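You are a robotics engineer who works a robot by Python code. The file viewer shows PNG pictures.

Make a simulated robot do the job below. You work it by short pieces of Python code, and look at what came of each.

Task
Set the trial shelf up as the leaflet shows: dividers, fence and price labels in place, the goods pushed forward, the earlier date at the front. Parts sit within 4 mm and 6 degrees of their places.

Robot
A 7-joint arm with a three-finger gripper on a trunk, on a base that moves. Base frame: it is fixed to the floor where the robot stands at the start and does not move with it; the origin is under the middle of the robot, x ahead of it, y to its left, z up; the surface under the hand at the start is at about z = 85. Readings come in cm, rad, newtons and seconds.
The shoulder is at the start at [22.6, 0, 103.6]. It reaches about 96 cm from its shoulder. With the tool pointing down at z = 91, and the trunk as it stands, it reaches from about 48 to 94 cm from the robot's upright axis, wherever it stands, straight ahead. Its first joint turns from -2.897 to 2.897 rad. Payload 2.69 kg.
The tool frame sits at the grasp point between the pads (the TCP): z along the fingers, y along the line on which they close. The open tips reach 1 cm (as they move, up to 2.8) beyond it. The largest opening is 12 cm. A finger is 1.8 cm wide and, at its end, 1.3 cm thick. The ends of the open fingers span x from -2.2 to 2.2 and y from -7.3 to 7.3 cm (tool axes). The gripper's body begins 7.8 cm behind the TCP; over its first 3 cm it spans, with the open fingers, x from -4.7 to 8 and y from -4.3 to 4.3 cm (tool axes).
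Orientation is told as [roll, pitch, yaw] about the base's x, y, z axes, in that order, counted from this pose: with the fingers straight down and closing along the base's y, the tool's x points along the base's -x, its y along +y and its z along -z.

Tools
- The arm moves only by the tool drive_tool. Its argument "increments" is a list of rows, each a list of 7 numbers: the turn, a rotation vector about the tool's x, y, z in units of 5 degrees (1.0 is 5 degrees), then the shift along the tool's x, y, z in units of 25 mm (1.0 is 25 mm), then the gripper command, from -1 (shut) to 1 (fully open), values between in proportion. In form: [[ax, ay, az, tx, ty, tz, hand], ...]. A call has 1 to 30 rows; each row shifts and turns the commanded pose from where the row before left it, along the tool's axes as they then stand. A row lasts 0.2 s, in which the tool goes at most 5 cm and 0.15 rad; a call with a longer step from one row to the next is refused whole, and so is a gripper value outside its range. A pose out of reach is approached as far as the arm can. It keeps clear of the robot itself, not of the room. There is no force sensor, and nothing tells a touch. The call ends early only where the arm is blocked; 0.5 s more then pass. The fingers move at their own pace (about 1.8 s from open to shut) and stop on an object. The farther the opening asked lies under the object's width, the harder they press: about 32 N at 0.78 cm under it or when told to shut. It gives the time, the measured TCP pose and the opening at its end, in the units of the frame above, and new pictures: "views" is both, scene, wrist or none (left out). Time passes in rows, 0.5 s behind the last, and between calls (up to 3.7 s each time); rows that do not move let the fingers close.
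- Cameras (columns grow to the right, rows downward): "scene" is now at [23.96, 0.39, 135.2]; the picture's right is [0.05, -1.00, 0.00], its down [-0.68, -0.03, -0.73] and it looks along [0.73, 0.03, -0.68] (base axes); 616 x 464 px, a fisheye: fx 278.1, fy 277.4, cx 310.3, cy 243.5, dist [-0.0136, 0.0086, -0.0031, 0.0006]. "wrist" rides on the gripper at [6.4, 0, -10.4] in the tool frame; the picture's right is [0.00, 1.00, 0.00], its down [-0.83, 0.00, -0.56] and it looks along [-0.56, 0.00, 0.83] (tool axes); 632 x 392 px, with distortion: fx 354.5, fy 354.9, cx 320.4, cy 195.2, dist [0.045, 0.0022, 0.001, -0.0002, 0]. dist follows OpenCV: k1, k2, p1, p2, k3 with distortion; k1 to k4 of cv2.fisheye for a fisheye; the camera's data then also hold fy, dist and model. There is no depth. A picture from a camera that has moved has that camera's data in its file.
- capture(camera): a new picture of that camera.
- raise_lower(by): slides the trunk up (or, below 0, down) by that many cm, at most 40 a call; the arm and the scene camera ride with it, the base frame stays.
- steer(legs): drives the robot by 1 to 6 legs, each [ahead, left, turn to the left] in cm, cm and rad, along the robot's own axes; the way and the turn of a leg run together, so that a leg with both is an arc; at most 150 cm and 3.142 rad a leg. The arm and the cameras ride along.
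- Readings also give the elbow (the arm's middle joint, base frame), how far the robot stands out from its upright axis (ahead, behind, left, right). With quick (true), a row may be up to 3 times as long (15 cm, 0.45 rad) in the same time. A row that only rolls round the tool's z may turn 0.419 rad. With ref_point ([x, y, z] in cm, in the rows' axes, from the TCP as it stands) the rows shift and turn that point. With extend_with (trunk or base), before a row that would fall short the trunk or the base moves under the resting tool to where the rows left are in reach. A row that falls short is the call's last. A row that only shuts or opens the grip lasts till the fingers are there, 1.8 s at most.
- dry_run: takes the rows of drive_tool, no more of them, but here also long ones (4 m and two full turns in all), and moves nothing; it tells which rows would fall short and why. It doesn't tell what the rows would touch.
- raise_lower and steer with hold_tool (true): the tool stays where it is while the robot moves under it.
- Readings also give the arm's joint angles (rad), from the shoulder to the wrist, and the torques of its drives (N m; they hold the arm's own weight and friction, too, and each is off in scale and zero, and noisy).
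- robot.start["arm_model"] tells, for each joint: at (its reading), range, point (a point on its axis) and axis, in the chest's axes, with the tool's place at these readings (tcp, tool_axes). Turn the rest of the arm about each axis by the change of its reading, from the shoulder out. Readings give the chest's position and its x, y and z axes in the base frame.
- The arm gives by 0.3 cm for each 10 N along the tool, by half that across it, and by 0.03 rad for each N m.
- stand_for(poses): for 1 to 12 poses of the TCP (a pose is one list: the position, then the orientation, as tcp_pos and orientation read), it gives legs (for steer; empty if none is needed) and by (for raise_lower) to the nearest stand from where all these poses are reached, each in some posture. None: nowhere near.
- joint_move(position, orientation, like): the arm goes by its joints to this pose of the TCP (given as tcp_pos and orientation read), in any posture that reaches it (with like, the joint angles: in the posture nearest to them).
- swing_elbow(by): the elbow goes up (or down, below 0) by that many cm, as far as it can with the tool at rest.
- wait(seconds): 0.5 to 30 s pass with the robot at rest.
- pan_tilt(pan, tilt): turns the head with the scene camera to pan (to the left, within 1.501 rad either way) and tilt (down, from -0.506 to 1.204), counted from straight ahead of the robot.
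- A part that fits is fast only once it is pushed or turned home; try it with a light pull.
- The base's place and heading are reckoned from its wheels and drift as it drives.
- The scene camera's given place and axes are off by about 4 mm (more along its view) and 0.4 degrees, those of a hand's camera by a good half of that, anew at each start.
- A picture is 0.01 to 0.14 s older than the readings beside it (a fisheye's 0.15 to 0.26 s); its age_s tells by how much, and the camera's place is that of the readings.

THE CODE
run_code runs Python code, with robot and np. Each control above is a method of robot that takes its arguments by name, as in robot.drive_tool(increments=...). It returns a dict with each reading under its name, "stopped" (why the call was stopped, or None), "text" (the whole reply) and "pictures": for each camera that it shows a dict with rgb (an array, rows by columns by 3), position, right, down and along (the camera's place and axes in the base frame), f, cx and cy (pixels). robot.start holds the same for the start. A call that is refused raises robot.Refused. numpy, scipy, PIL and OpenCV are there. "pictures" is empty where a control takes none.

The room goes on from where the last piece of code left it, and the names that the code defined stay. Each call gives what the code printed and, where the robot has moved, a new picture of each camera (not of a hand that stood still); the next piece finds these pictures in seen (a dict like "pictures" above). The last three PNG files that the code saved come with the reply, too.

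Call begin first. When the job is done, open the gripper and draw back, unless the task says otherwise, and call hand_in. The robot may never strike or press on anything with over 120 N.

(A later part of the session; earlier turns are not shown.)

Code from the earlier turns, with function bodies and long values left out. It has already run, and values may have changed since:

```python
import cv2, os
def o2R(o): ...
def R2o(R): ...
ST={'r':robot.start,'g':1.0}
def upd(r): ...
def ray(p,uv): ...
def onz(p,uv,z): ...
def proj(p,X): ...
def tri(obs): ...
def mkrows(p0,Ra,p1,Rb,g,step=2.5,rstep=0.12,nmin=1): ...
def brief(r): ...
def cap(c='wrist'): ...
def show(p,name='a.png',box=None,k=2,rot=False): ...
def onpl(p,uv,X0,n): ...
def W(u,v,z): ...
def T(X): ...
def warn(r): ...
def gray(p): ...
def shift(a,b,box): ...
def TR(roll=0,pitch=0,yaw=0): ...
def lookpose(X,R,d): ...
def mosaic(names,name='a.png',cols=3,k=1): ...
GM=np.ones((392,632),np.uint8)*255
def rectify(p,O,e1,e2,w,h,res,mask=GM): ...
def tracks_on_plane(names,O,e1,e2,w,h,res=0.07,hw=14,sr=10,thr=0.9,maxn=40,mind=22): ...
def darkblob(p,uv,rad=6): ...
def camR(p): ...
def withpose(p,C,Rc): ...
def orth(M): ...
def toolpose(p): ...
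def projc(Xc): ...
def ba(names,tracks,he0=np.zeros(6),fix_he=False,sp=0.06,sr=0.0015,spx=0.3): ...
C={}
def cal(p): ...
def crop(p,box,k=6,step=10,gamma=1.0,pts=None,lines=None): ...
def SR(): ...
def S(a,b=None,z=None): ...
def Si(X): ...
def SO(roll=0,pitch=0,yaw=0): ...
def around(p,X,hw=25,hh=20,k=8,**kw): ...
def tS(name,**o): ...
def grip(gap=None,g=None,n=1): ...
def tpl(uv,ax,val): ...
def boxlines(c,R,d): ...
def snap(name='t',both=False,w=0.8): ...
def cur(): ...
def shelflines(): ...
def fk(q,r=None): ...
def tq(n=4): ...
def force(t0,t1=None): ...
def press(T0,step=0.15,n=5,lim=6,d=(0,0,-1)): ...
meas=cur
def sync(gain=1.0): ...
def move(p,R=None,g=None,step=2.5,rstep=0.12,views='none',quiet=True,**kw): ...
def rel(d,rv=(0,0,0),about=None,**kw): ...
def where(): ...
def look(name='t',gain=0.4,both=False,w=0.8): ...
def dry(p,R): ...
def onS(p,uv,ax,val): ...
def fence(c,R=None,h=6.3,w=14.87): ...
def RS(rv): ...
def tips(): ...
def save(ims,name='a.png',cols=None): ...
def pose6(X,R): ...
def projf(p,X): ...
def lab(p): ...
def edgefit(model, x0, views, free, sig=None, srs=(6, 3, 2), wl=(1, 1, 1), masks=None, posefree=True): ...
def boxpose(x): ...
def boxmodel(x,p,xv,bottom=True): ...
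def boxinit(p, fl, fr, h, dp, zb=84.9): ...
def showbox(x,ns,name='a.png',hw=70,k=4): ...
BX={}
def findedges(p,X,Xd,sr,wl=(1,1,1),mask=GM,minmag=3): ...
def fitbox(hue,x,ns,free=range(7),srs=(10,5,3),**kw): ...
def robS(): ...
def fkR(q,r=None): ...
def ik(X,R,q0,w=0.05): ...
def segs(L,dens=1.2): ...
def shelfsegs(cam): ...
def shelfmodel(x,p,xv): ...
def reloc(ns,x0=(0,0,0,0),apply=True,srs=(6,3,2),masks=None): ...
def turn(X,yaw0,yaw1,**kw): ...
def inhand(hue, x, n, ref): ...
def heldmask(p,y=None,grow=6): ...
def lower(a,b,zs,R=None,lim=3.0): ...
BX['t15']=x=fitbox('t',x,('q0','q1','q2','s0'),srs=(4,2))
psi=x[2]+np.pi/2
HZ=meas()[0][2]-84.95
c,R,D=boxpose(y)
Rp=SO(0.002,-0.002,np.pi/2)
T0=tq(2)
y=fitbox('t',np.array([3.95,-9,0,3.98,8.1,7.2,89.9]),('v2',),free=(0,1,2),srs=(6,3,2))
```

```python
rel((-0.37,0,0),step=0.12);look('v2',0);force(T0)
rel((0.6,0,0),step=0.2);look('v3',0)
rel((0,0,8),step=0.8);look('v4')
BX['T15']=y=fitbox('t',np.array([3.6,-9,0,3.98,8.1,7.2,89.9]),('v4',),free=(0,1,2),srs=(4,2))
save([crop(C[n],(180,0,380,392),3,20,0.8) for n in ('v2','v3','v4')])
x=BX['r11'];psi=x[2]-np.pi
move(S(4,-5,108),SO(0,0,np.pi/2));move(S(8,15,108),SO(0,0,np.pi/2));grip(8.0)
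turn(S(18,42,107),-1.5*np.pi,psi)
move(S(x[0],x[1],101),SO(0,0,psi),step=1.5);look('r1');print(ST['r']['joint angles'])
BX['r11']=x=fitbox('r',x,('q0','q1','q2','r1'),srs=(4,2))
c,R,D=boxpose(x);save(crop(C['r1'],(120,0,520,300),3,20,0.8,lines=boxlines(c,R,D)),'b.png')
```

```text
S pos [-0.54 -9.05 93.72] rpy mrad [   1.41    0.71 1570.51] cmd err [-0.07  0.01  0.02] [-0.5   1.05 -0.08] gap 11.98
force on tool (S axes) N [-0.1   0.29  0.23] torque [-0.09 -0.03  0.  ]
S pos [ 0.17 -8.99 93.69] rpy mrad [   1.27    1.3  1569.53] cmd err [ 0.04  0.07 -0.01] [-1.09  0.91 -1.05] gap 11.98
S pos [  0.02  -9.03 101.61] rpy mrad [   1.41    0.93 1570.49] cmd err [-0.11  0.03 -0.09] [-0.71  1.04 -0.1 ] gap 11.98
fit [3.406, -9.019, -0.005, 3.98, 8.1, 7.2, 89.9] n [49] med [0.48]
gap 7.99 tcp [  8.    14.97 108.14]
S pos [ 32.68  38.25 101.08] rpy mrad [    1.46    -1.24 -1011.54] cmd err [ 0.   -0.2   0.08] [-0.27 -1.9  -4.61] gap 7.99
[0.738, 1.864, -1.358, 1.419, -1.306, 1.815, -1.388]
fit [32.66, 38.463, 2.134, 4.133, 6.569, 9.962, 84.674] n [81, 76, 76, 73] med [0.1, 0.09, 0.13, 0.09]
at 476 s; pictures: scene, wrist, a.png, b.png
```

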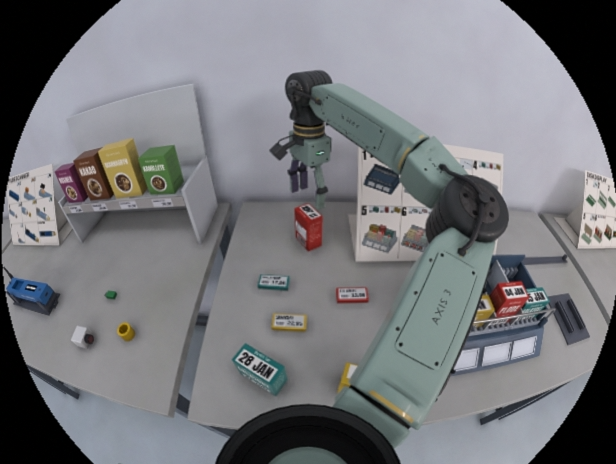

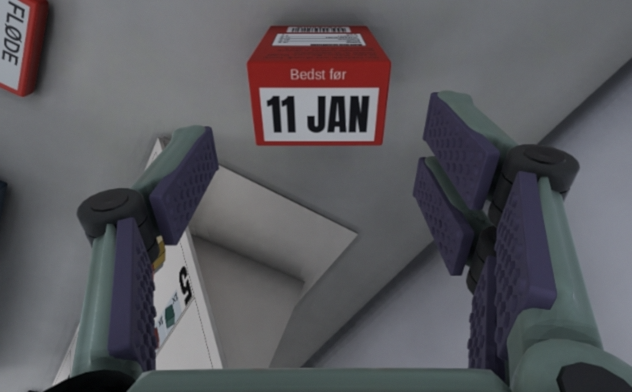

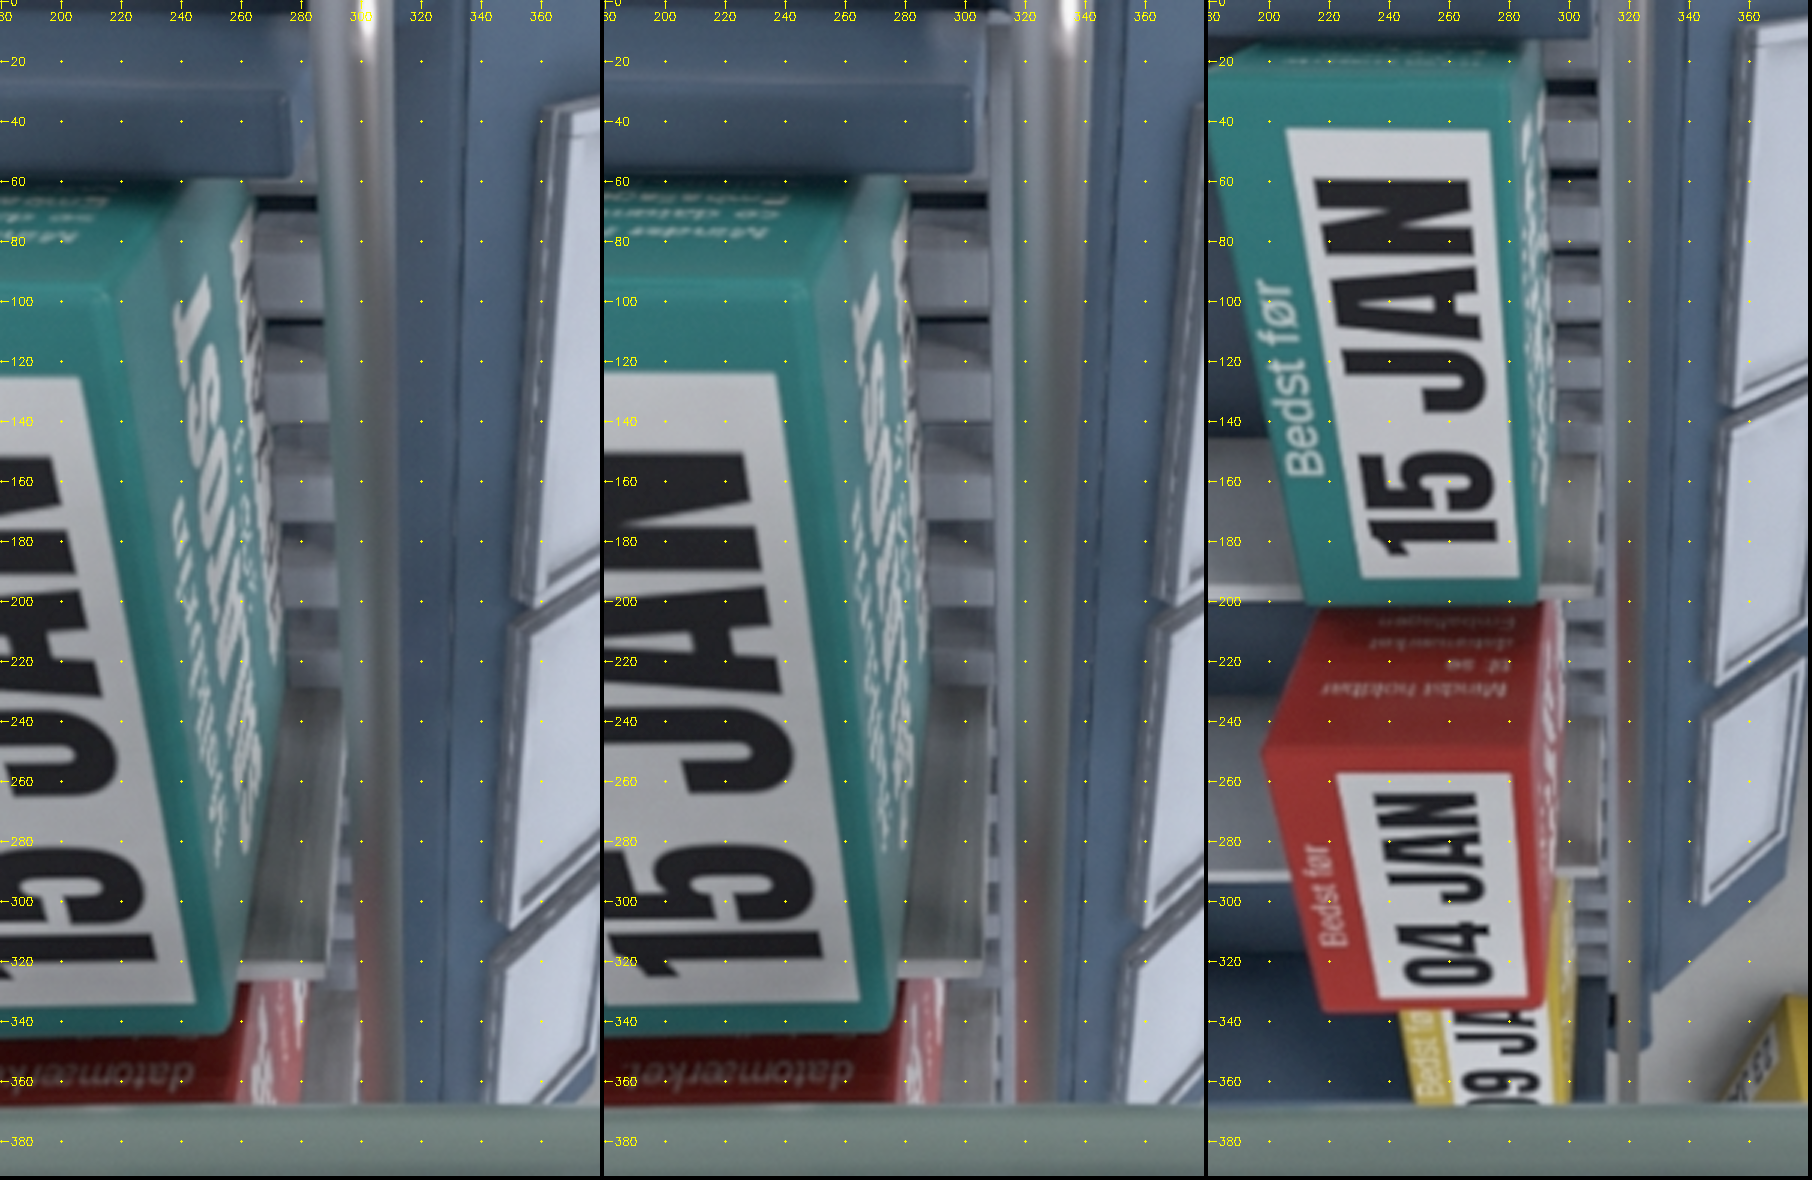

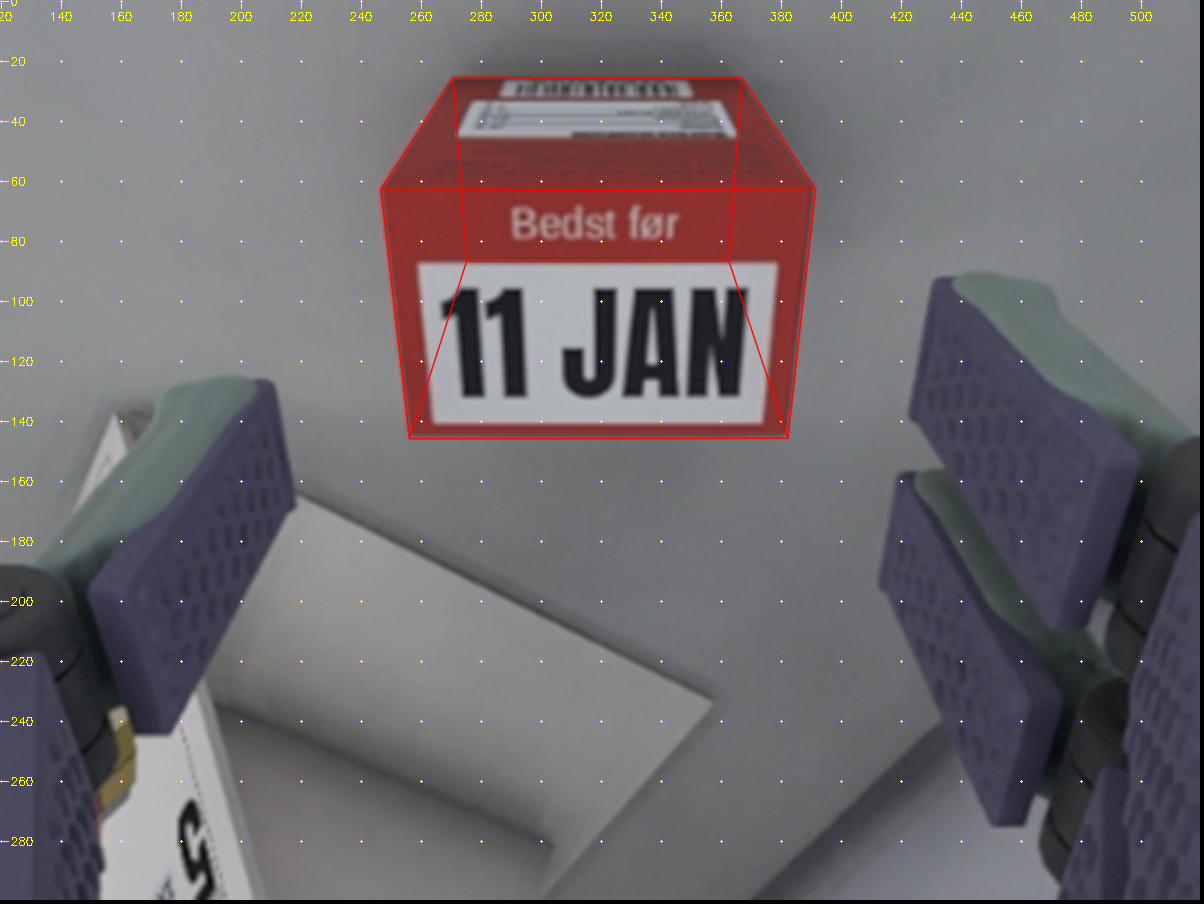

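```python
psi=x[2]-np.pi;bk=np.array([np.cos(x[2]),np.sin(x[2])])*0.4
move(S(x[0]+bk[0],x[1]+bk[1],95.15),SO(0,0,psi),step=0.8);look('r2')
grip(6.9);grip(5.85);look('r3',0);HZ=meas()[0][2]-84.95;print(HZ)
rel((0,0,2),step=0.5);move(S(29,41,109),step=1.5);look('r4')
move(S(16,40,109.3),SO(0,0,-2.2))
move(S(10,16,109.3),SO(0,0,-np.pi))
move(S(9.3,-0.77,109.3),SO(0,0,-np.pi));look('t',both=True);print(ST['r']['joint angles'])
x[5]=9.7;x[6]=84.95
y=inhand('r',x,'t','r3');c,R,D=boxpose(y);print(y)
save(crop(C['t'],(0,0,632,392),3,20,0.8,lines=shelflines()+[(l,(0,255,0)) for l in boxlines(c,R,D)]))
```

```text
S pos [32.45 38.69 95.14] rpy mrad [    2.69    -1.77 -1012.61] cmd err [ 0.   -0.11 -0.01] [-0.07 -3.22 -5.36] gap 7.99
gap 6.88 tcp [32.43 38.68 95.1 ]
gap 6.6 tcp [32.44 38.7  95.11]
S pos [32.46 38.69 95.15] rpy mrad [    2.9     -1.8  -1012.61] cmd err [ 0.01 -0.06  0.01] [ 0.04 -2.13 -3.21] gap 6.6
10.204509107170637
S pos [ 29.12  40.75 109.04] rpy mrad [    1.85    -1.04 -1011.63] cmd err [ 0.12 -0.25  0.04] [ 0.13 -0.83 -2.23] gap 6.6
S pos [  9.26  -0.96 109.23] rpy mrad [   -1.93    -0.54 -3140.71] cmd err [-0.04 -0.19 -0.07] [1.93 0.54 0.88] gap 6.6
[1.682, 1.944, -1.199, 1.471, -1.206, 1.953, -0.072]
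[ 8.96 -0.98  0.01  4.13  6.57  9.7  99.02]
at 493 s; pictures: scene, wrist, a.png
```

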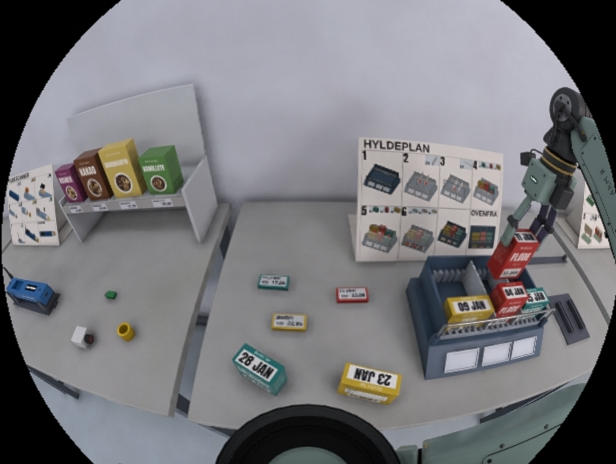

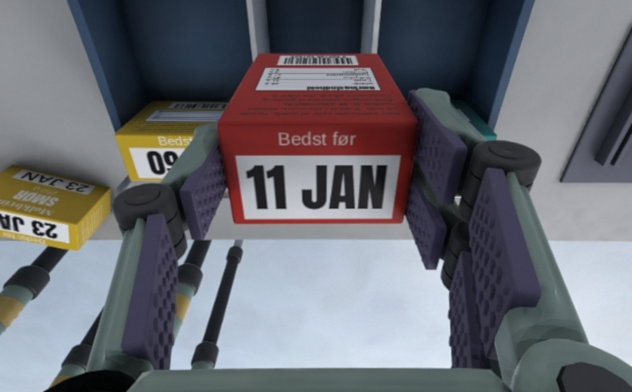

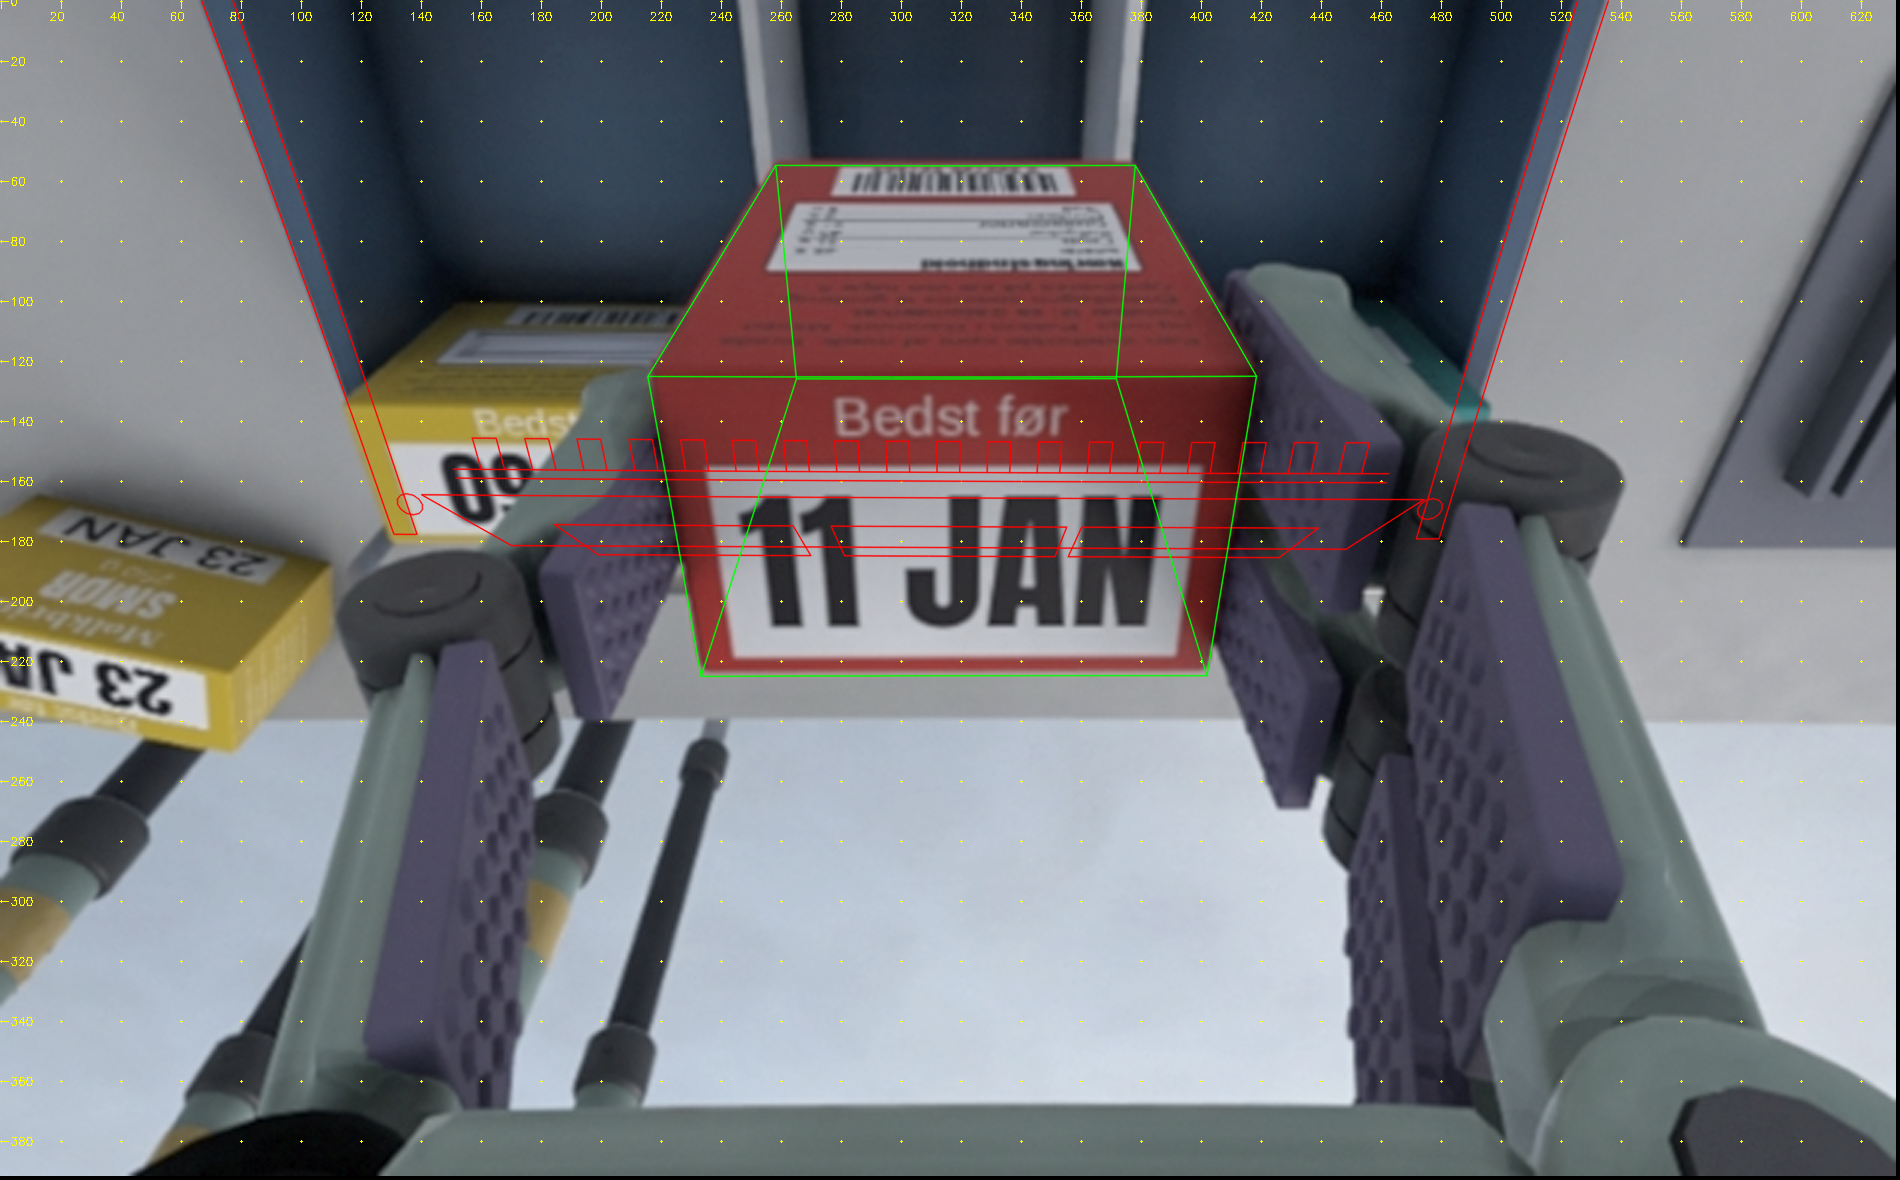

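```python
Rp=SO(0,-0.002,-np.pi)
move(S(9.0,-0.72,107.2),Rp,step=0.8);look('t');move(S(9.0,-0.72,106.7),Rp);look('t')
T0=lower(9.0,-0.72,(105.6,103,100.3),Rp)
move(S(8.4,-0.72,100.25),step=0.2);look('t',0);T0=tq(2);t0=C['t']
for i in range(6):
    rel((-0.12,0,0));snap('t',w=0.5);where();t1=tq(2);F=force(T0,t1)
    if F[0]>0.7: break
save([crop(C['t'],(180,100,460,330),4,20,0.8)])
```

```text
S pos [  9.01  -0.89 107.09] rpy mrad [   -2.22    -0.3  -3140.36] cmd err [ 0.01 -0.17 -0.11] [ 2.22 -1.7   1.23] gap 6.6
S pos [  9.09  -0.78 106.74] rpy mrad [   -1.39    -1.54 -3140.78] cmd err [ 0.09 -0.06  0.04] [ 1.39 -0.46  0.81] gap 6.6
S pos [  8.99  -0.57 105.56] rpy mrad [   -1.88    -0.48 -3139.88] cmd err [-0.01  0.15 -0.04] [ 1.89 -1.52  1.71] gap 6.6
force on tool (S axes) N [ 0.15 -0.1   0.01] torque [-0.    0.07 -0.02]
S pos [  8.91  -0.71 102.9 ] rpy mrad [   -2.14    -0.25 -3140.15] cmd err [-0.09  0.01 -0.1 ] [ 2.14 -1.75  1.44] gap 6.6
force on tool (S axes) N [-0.16  0.65 -0.09] torque [-0.3   0.13 -0.06]
S pos [  9.03  -0.61 100.19] rpy mrad [   -2.1     -2.05 -3140.63] cmd err [ 0.03  0.11 -0.11] [2.1  0.05 0.96] gap 6.6
force on tool (S axes) N [ 0.64 -0.71 -0.66] torque [ 0.21  0.11 -0.01]
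S pos [  8.42  -0.73 100.28] rpy mrad [   -1.83    -0.84 -3141.01] cmd err [ 0.02 -0.01  0.03] [ 1.83 -1.16  0.58] gap 6.6
S pos [  8.3   -0.7  100.33] rpy mrad [   -2.62    -1.17 -3141.04] cmd err [0.02 0.02 0.08] [ 2.62 -0.83  0.55] gap 6.6
force on tool (S axes) N [ 0.27 -0.06  0.11] torque [ 0.03  0.06 -0.01]
S pos [  8.22  -0.78 100.28] rpy mrad [   -1.63    -0.84 -3140.39] cmd err [ 0.06 -0.06  0.03] [ 1.63 -1.16  1.2 ] gap 6.6
force on tool (S axes) N [ 0.24 -0.09 -0.02] torque [ 0.02  0.06 -0.01]
S pos [  8.07  -0.6  100.27] rpy mrad [   -2.63    -1.46 -3141.26] cmd err [0.03 0.12 0.02] [ 2.63 -0.54  0.33] gap 6.6
force on tool (S axes) N [-0.01  0.23 -0.04] torque [-0.08  0.01 -0.01]
S pos [  8.    -0.66 100.3 ] rpy mrad [  -1.38    1.89 3138.61] cmd err [0.08 0.06 0.05] [ 1.38 -3.9  -2.98] gap 6.6
force on tool (S axes) N [1.48 0.26 0.63] torque [-0.05 -0.09 -0.09]
at 514 s; pictures: scene, wrist, a.png
```

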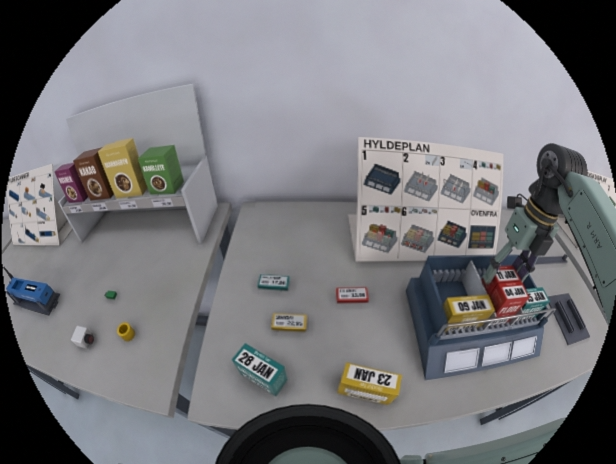

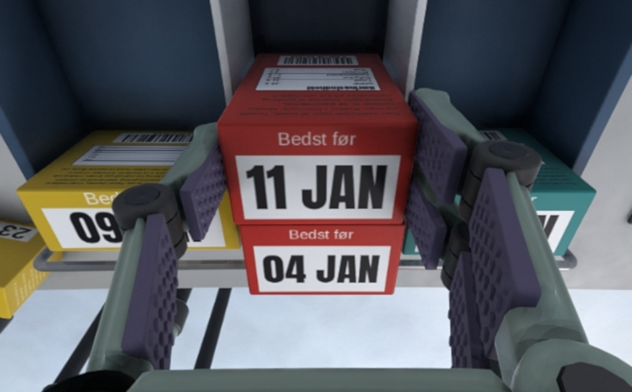

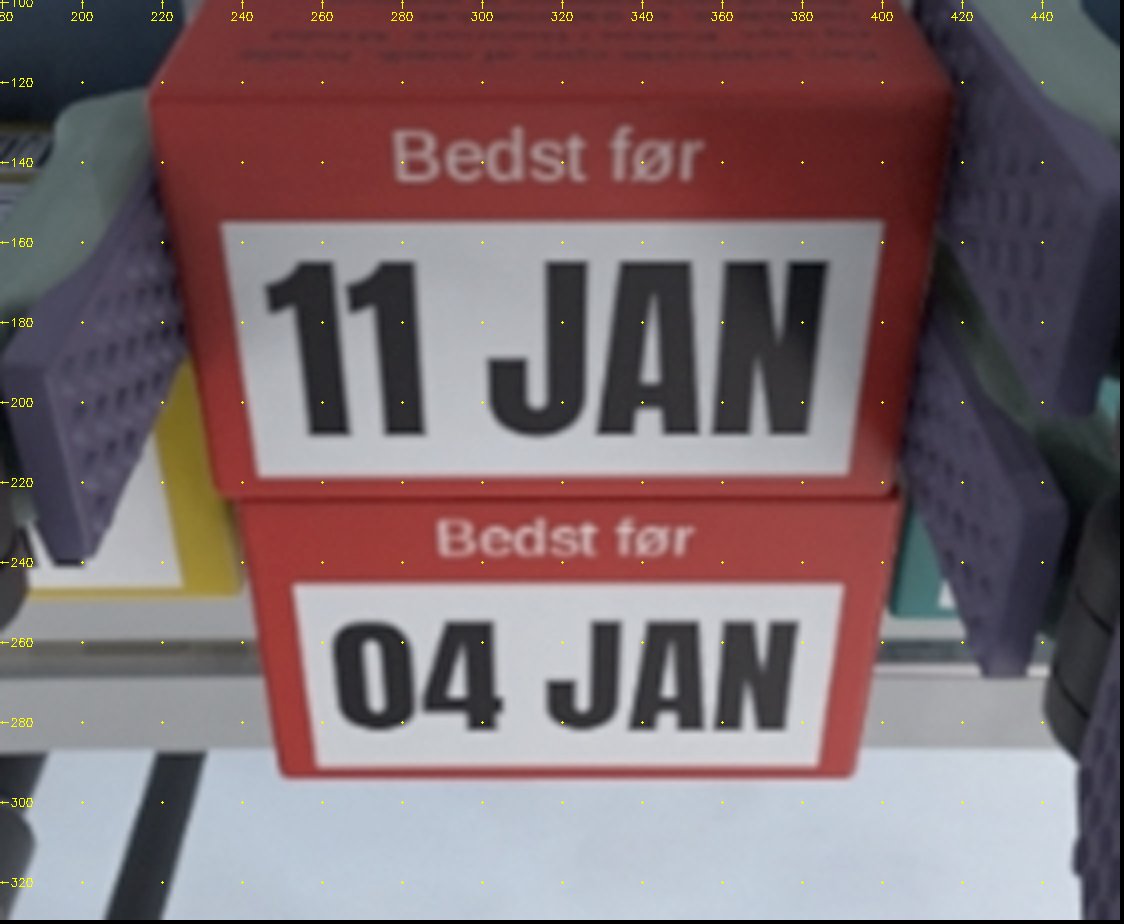

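```python
rel((0.08,-0.08,0));snap('t',w=0.5);force(T0)
press(T0,0.12,5,1.5)
grip(7.8);rel((0,0,7),step=0.8);grip(12);look('u1')
save(crop(C['u1'],(0,0,632,392),2,20,0.8),'a.png')
move(S(8,22,108),SO(0,0,-1.8))
print(robS())
r=upd(robot.steer(legs=[[-12.5,0,0],[0,-24,0]]));warn(r);print(robS(),r['stands out'])
snap('t');sync();where()
move(S(0,4,110),SO(0,0,-1.2));look('p1')
move(S(-3,0,109),SO(0,0.1,0));look('p0')
save([crop(C[n],(0,0,632,392),2,20,0.8,lines=shelflines()) for n in ('p0','p1')],'b.png',1)
```

```text
force on tool (S axes) N [ 0.38 -0.19  0.1 ] torque [ 0.08 -0.04 -0.01]
S pos [  8.04  -0.82 100.27] rpy mrad [  -3.39   -1.47 3141.55] cmd err [ 0.04 -0.02  0.14] [ 3.39 -0.53 -0.04] gap 6.6
force on tool (S axes) N [0.08 0.29 0.03] torque [-0.11  0.06 -0.02]
S pos [  8.    -0.76 100.18] rpy mrad [   0.03    1.31 3140.48] cmd err [0.   0.04 0.17] [-0.03 -3.31 -1.12] gap 6.6
force on tool (S axes) N [-0.81  1.14  3.6 ] torque [-0.05 -0.34  0.04]
gap 7.76 tcp [  8.05  -0.83 100.08]
gap 12.02 tcp [  7.96  -0.7  106.99]
S pos [  7.95  -0.73 107.01] rpy mrad [   0.38    0.22 3141.24] cmd err [-0.05  0.07 -0.  ] [-0.38 -2.22 -0.35] gap 12.02
(array([-45.54,  37.77]), np.float64(0.0014571501195606573))
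(array([-57.16,  13.81]), np.float64(-0.0025428498804393462)) [61.8, 30.6, 30.6, 40.7]
S pos [ -4.33  -1.98 108.01] rpy mrad [   -0.48    -3.18 -1799.02] cmd err [0. 0. 0.] [0. 0. 0.] gap 12.02
S pos [  0.05   4.01 110.25] rpy mrad [   -1.92     2.91 -1203.4 ] cmd err [0.05 0.01 0.25] [ 2.02  2.84 -3.4 ] gap 12.02
S pos [ -2.94   0.15 109.18] rpy mrad [  4.93 100.36  -1.52] cmd err [0.06 0.15 0.18] [ 4.91  0.36 -2.01] gap 12.02
at 534 s; pictures: scene, wrist, a.png, b.png
```

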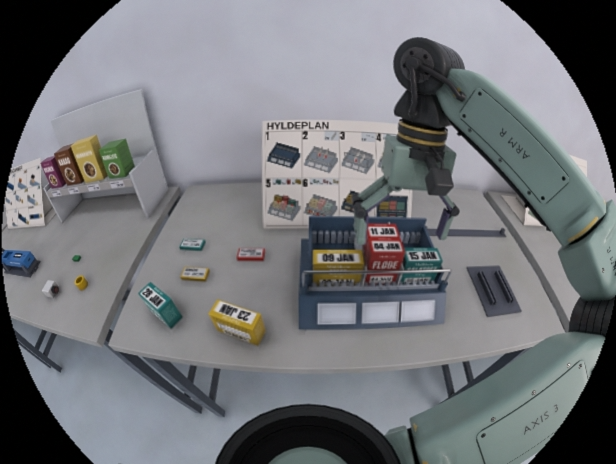

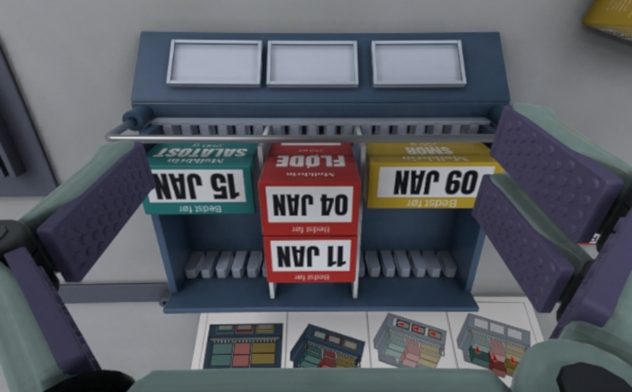

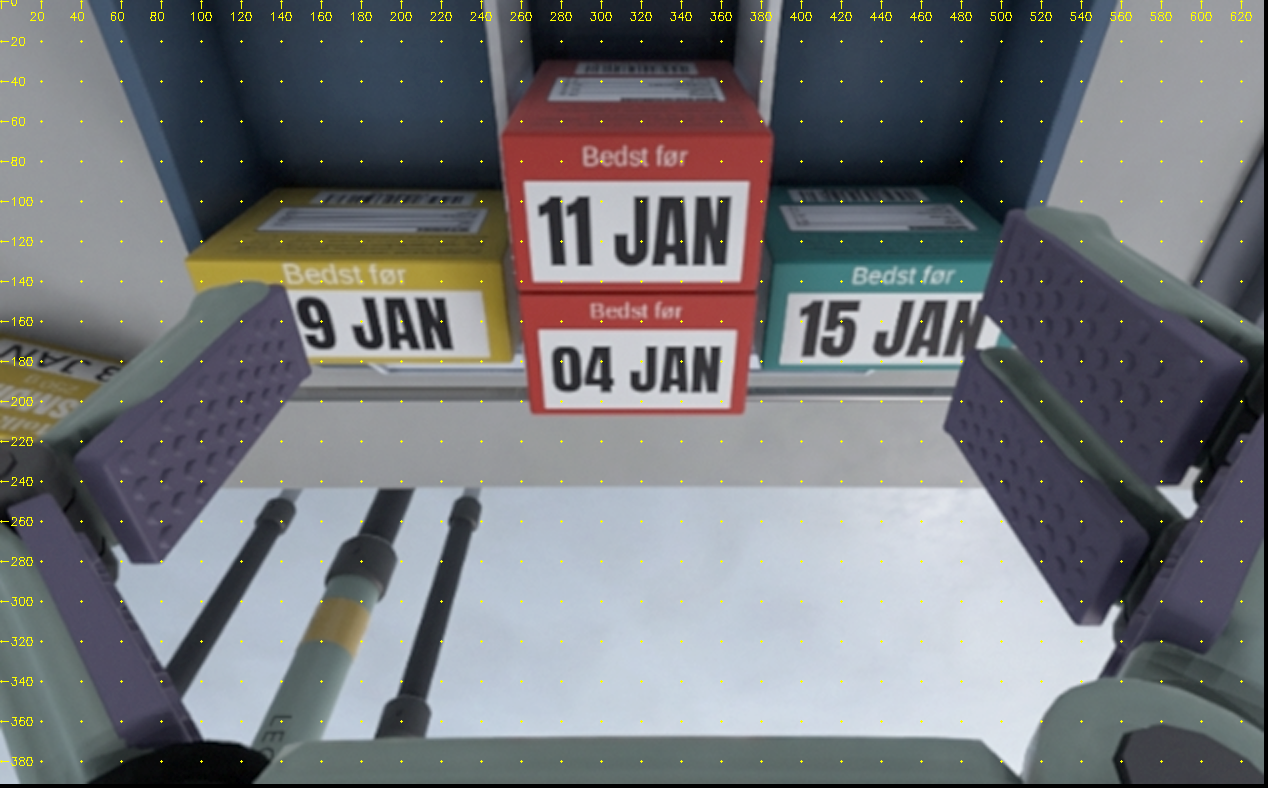

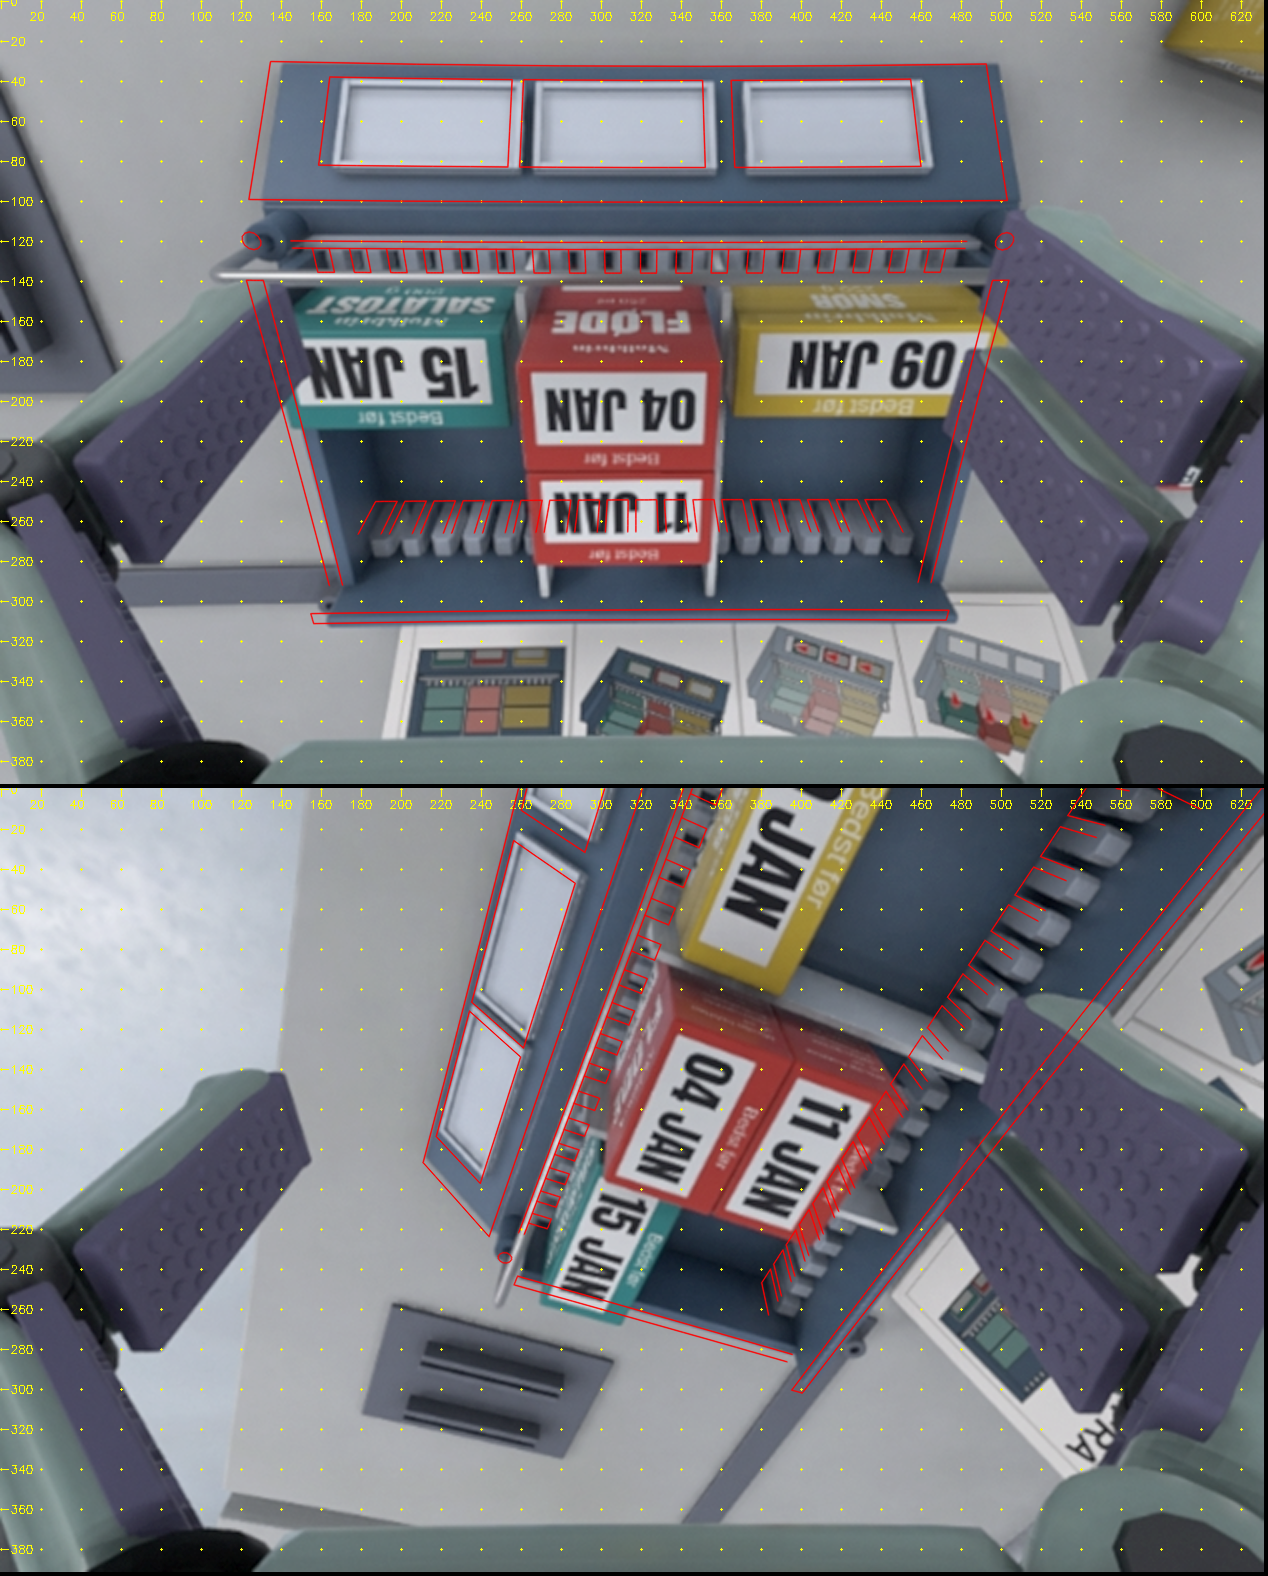

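```python
def goodsmask(p,da=0,db=0):
    m=GM.copy()
    for c,D in (((5.5,0,93.5),(8.4,26.6,7.4)),((5.8,-0.75,95),(8.6,7,9.6)),((0,0,95.9),(0.6,30,0.6))):
        pts=np.vstack(boxlines(S(np.array(c)+[da,db,0]),SR(),np.array(D)+0.3))
        pts=np.vstack([np.linspace(pts[i],pts[i+1],8) for i in range(len(pts)-1)]);pts=pts[((pts-p['position'])@p['along'])>3]
        cv2.fillConvexPoly(m,cv2.convexHull(np.clip(projf(p,pts),-2000,2000).astype(np.int32)),0)
    return m
ns=['p0','p1']
reloc(ns,(0.05,0.52,0,0),srs=(3,2,2),masks=[goodsmask(C[n],0,0.5) for n in ns])
save([crop(C[n],(0,0,632,392),2,20,0.8,lines=shelflines()) for n in ('p0',)],'a.png',1)
x=BX['t28'];psi=x[2]-np.pi/2
move(S(-4,20,108),SO(0,0,-1.0));move(S(-6,44,104),SO(0,0.0,-1.2));look('n3')
grip(5.7);move(S(x[0],x[1],100),SO(0,0,psi));look('s0');print(ST['r']['joint angles'])
x[3:]=[4.0,8.1,7.2,84.95]
BX['t28']=x=fitbox('t',x,('n3','s0'),free=(0,1,2,5),srs=(5,3,2))
showbox(x,('n3','s0'),'b.png',hw=100,k=3)
```

```text
fit [0.023, 0.495, 0.001, 0.113] n [114, 84] med [0.2, 0.12]
S pos [ -6.04  43.92 104.1 ] rpy mrad [    2.17    -1.91 -1199.18] cmd err [-0.04 -0.08  0.1 ] [-0.99 -2.71  0.83] gap 12.02
gap 5.7 tcp [ -5.97  43.97 104.14]
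S pos [-4.18 46.28 99.95] rpy mrad [    1.54    -0.63 -2086.79] cmd err [-0.04 -0.05 -0.05] [-1.31 -1.02  1.38] gap 5.67
[0.187, 1.957, -1.333, 1.843, -1.136, 1.681, 0.667]
fit [-4.06, 46.217, -0.517, 4.0, 8.1, 6.979, 84.95] n [50, 52] med [0.35, 0.07]
at 544 s; pictures: scene, wrist, a.png, b.png
```

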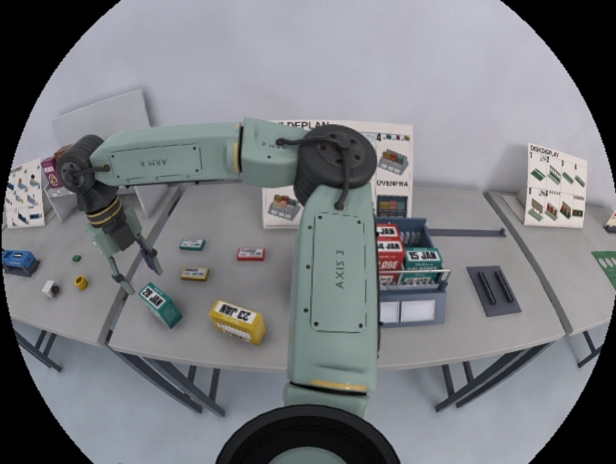

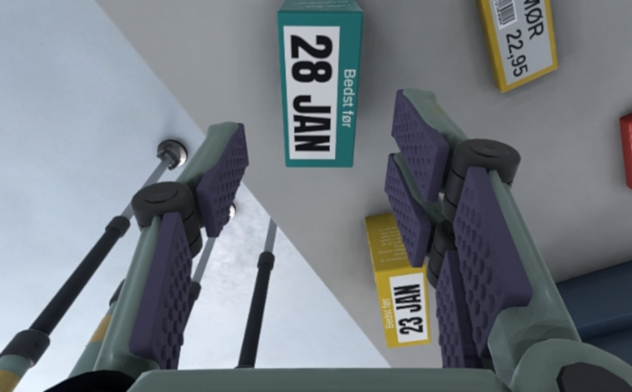

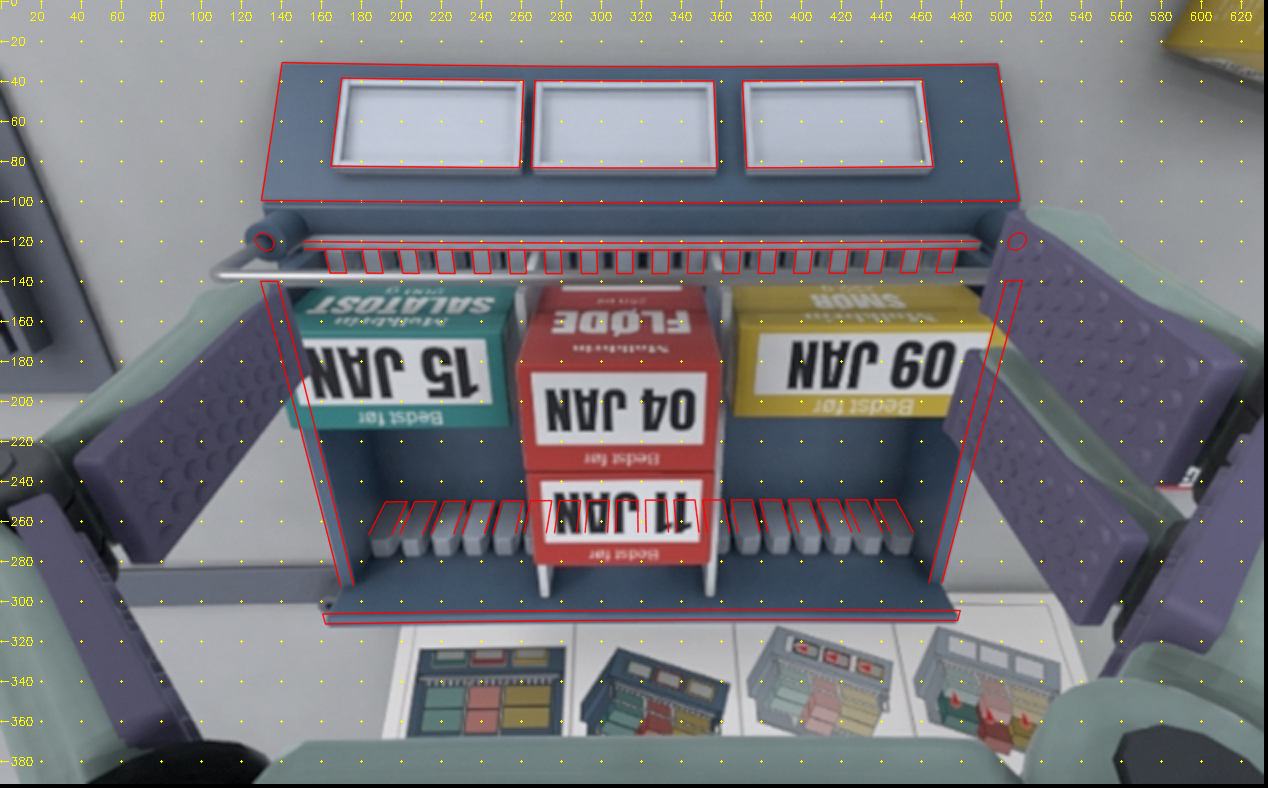

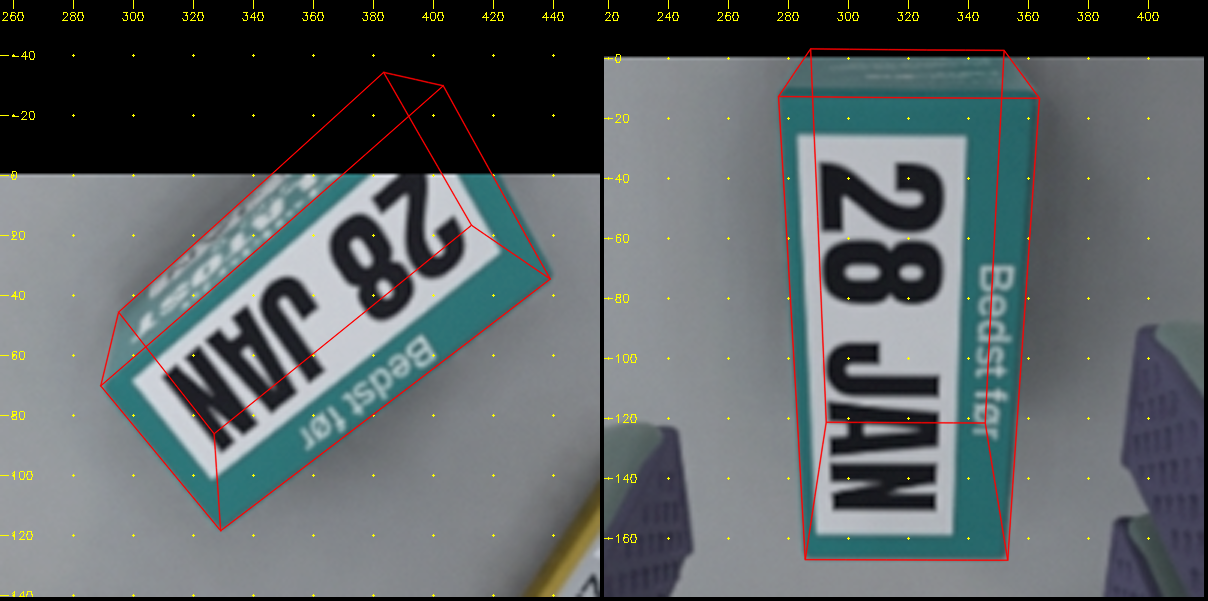

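```python
save([crop(C['s0'],(150,105,270,225),8,10,0.8),crop(C['s0'],(380,75,500,195),8,10,0.8)])
```

```text
at 544 s; pictures: a.png
```

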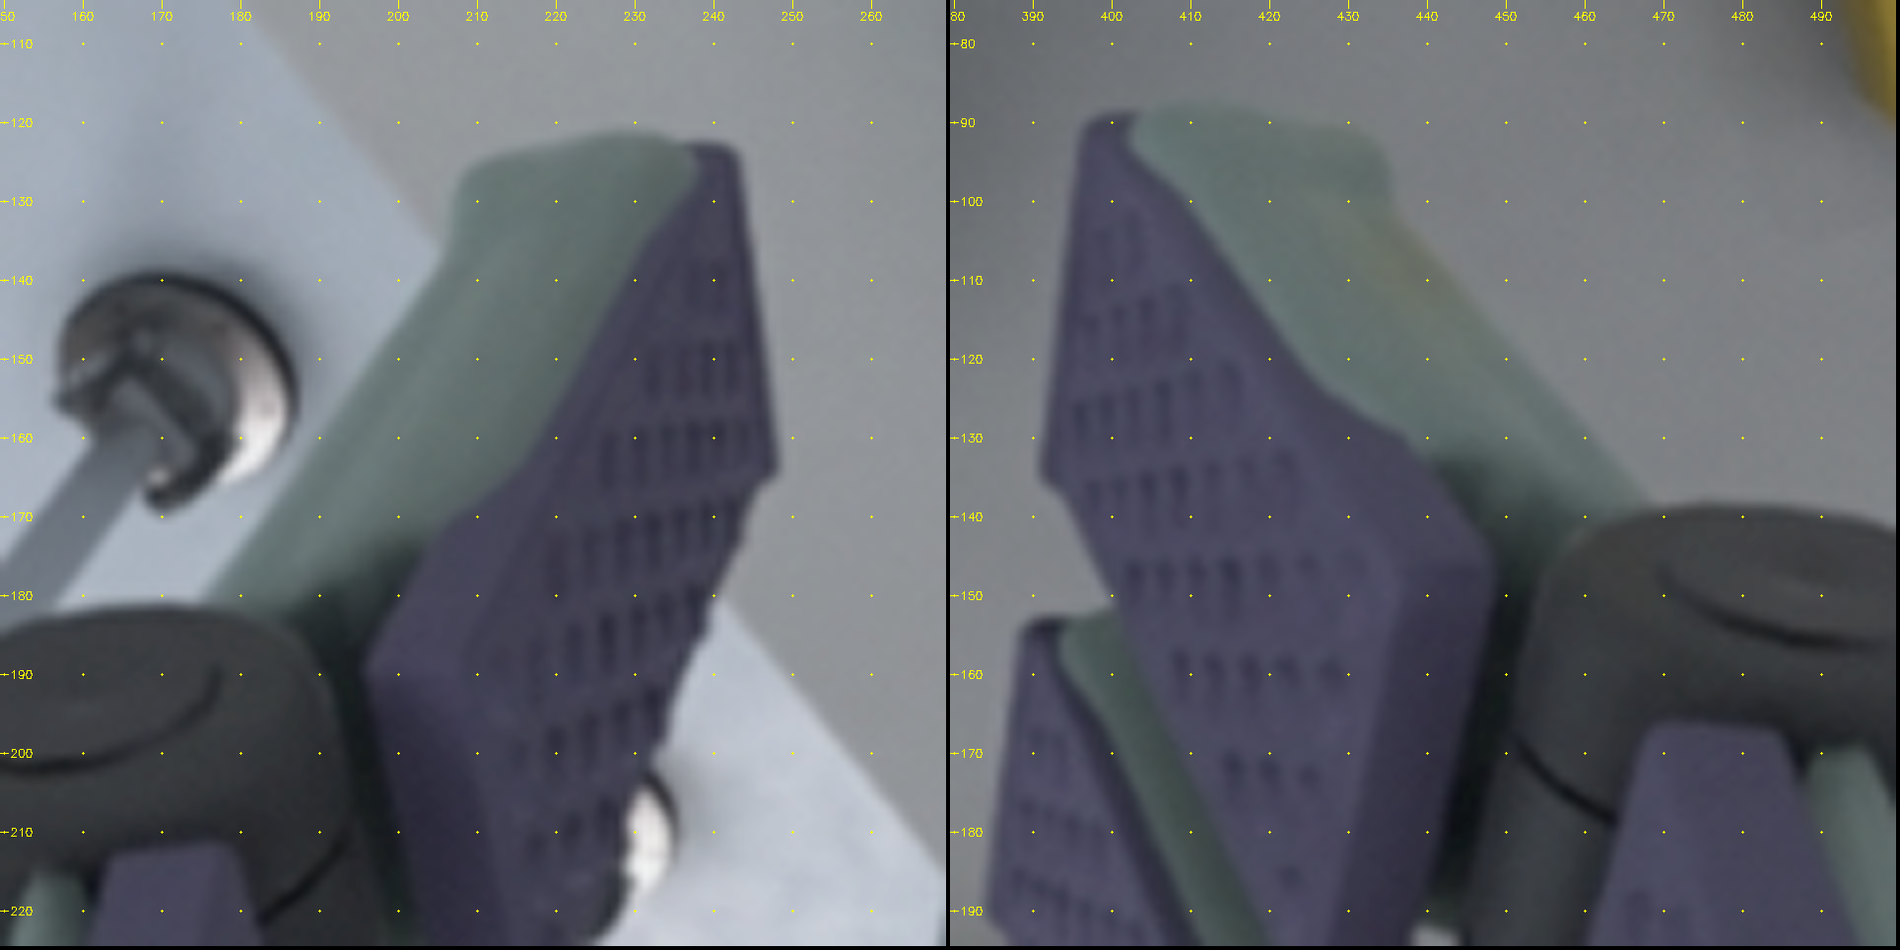

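```python
for uv in [(243,123),(208,126),(206.5,135),(195,152),(185,166),(175,181),(209,187)]:
    print(uv,tpl(uv,0,0.9),tpl(uv,0,0.7))
for uv in [(396,90),(435,94),(436,101),(452,120),(469,138)]:
    print(uv,tpl(uv,0,2.2),tpl(uv,0,2.0))
for n in ('v2','v3','v4'):
    g=gray(C[n])[100:110].mean(0);print(n,Si(C[n]['position']))
print(onS(C['v4'],(318.3,100),2,95.9),onS(C['v3'],(331,100),2,95.9),onS(C['p0'],(320,138),2,95.9))
```

```text
(243, 123) [ 0.9  -2.88  2.75] [ 0.7  -2.99  3.23]
(208, 126) [ 0.9  -4.15  2.43] [ 0.7 -4.3  2.9]
(206.5, 135) [ 0.9  -3.99  1.61] [ 0.7  -4.14  2.05]
(195, 152) [ 0.9  -4.02  0.27] [ 0.7  -4.17  0.66]
(185, 166) [ 0.9  -4.06 -0.67] [ 0.7  -4.21 -0.32]
(175, 181) [ 0.9  -4.07 -1.55] [ 0.7  -4.22 -1.23]
(209, 187) [ 0.9  -3.02 -1.87] [ 0.7  -3.13 -1.56]
(396, 90) [2.2  2.93 2.78] [2.   3.07 3.41]
(435, 94) [2.2  4.24 2.31] [2.   4.44 2.92]
(436, 101) [2.2  4.08 1.58] [2.   4.27 2.15]
(452, 120) [ 2.2   4.1  -0.11] [2.   4.3  0.38]
(469, 138) [ 2.2   4.17 -1.39] [ 2.    4.36 -0.96]
v2 [ -0.62 -15.87 104.05]
v3 [  0.08 -15.81 104.03]
v4 [ -0.05 -15.86 111.94]
[ -0.07 -10.34  95.9 ] [ -0.22 -13.02  95.9 ] [ 0.14 -0.11 95.9 ]
at 544 s; pictures: none, as the robot has not moved
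```

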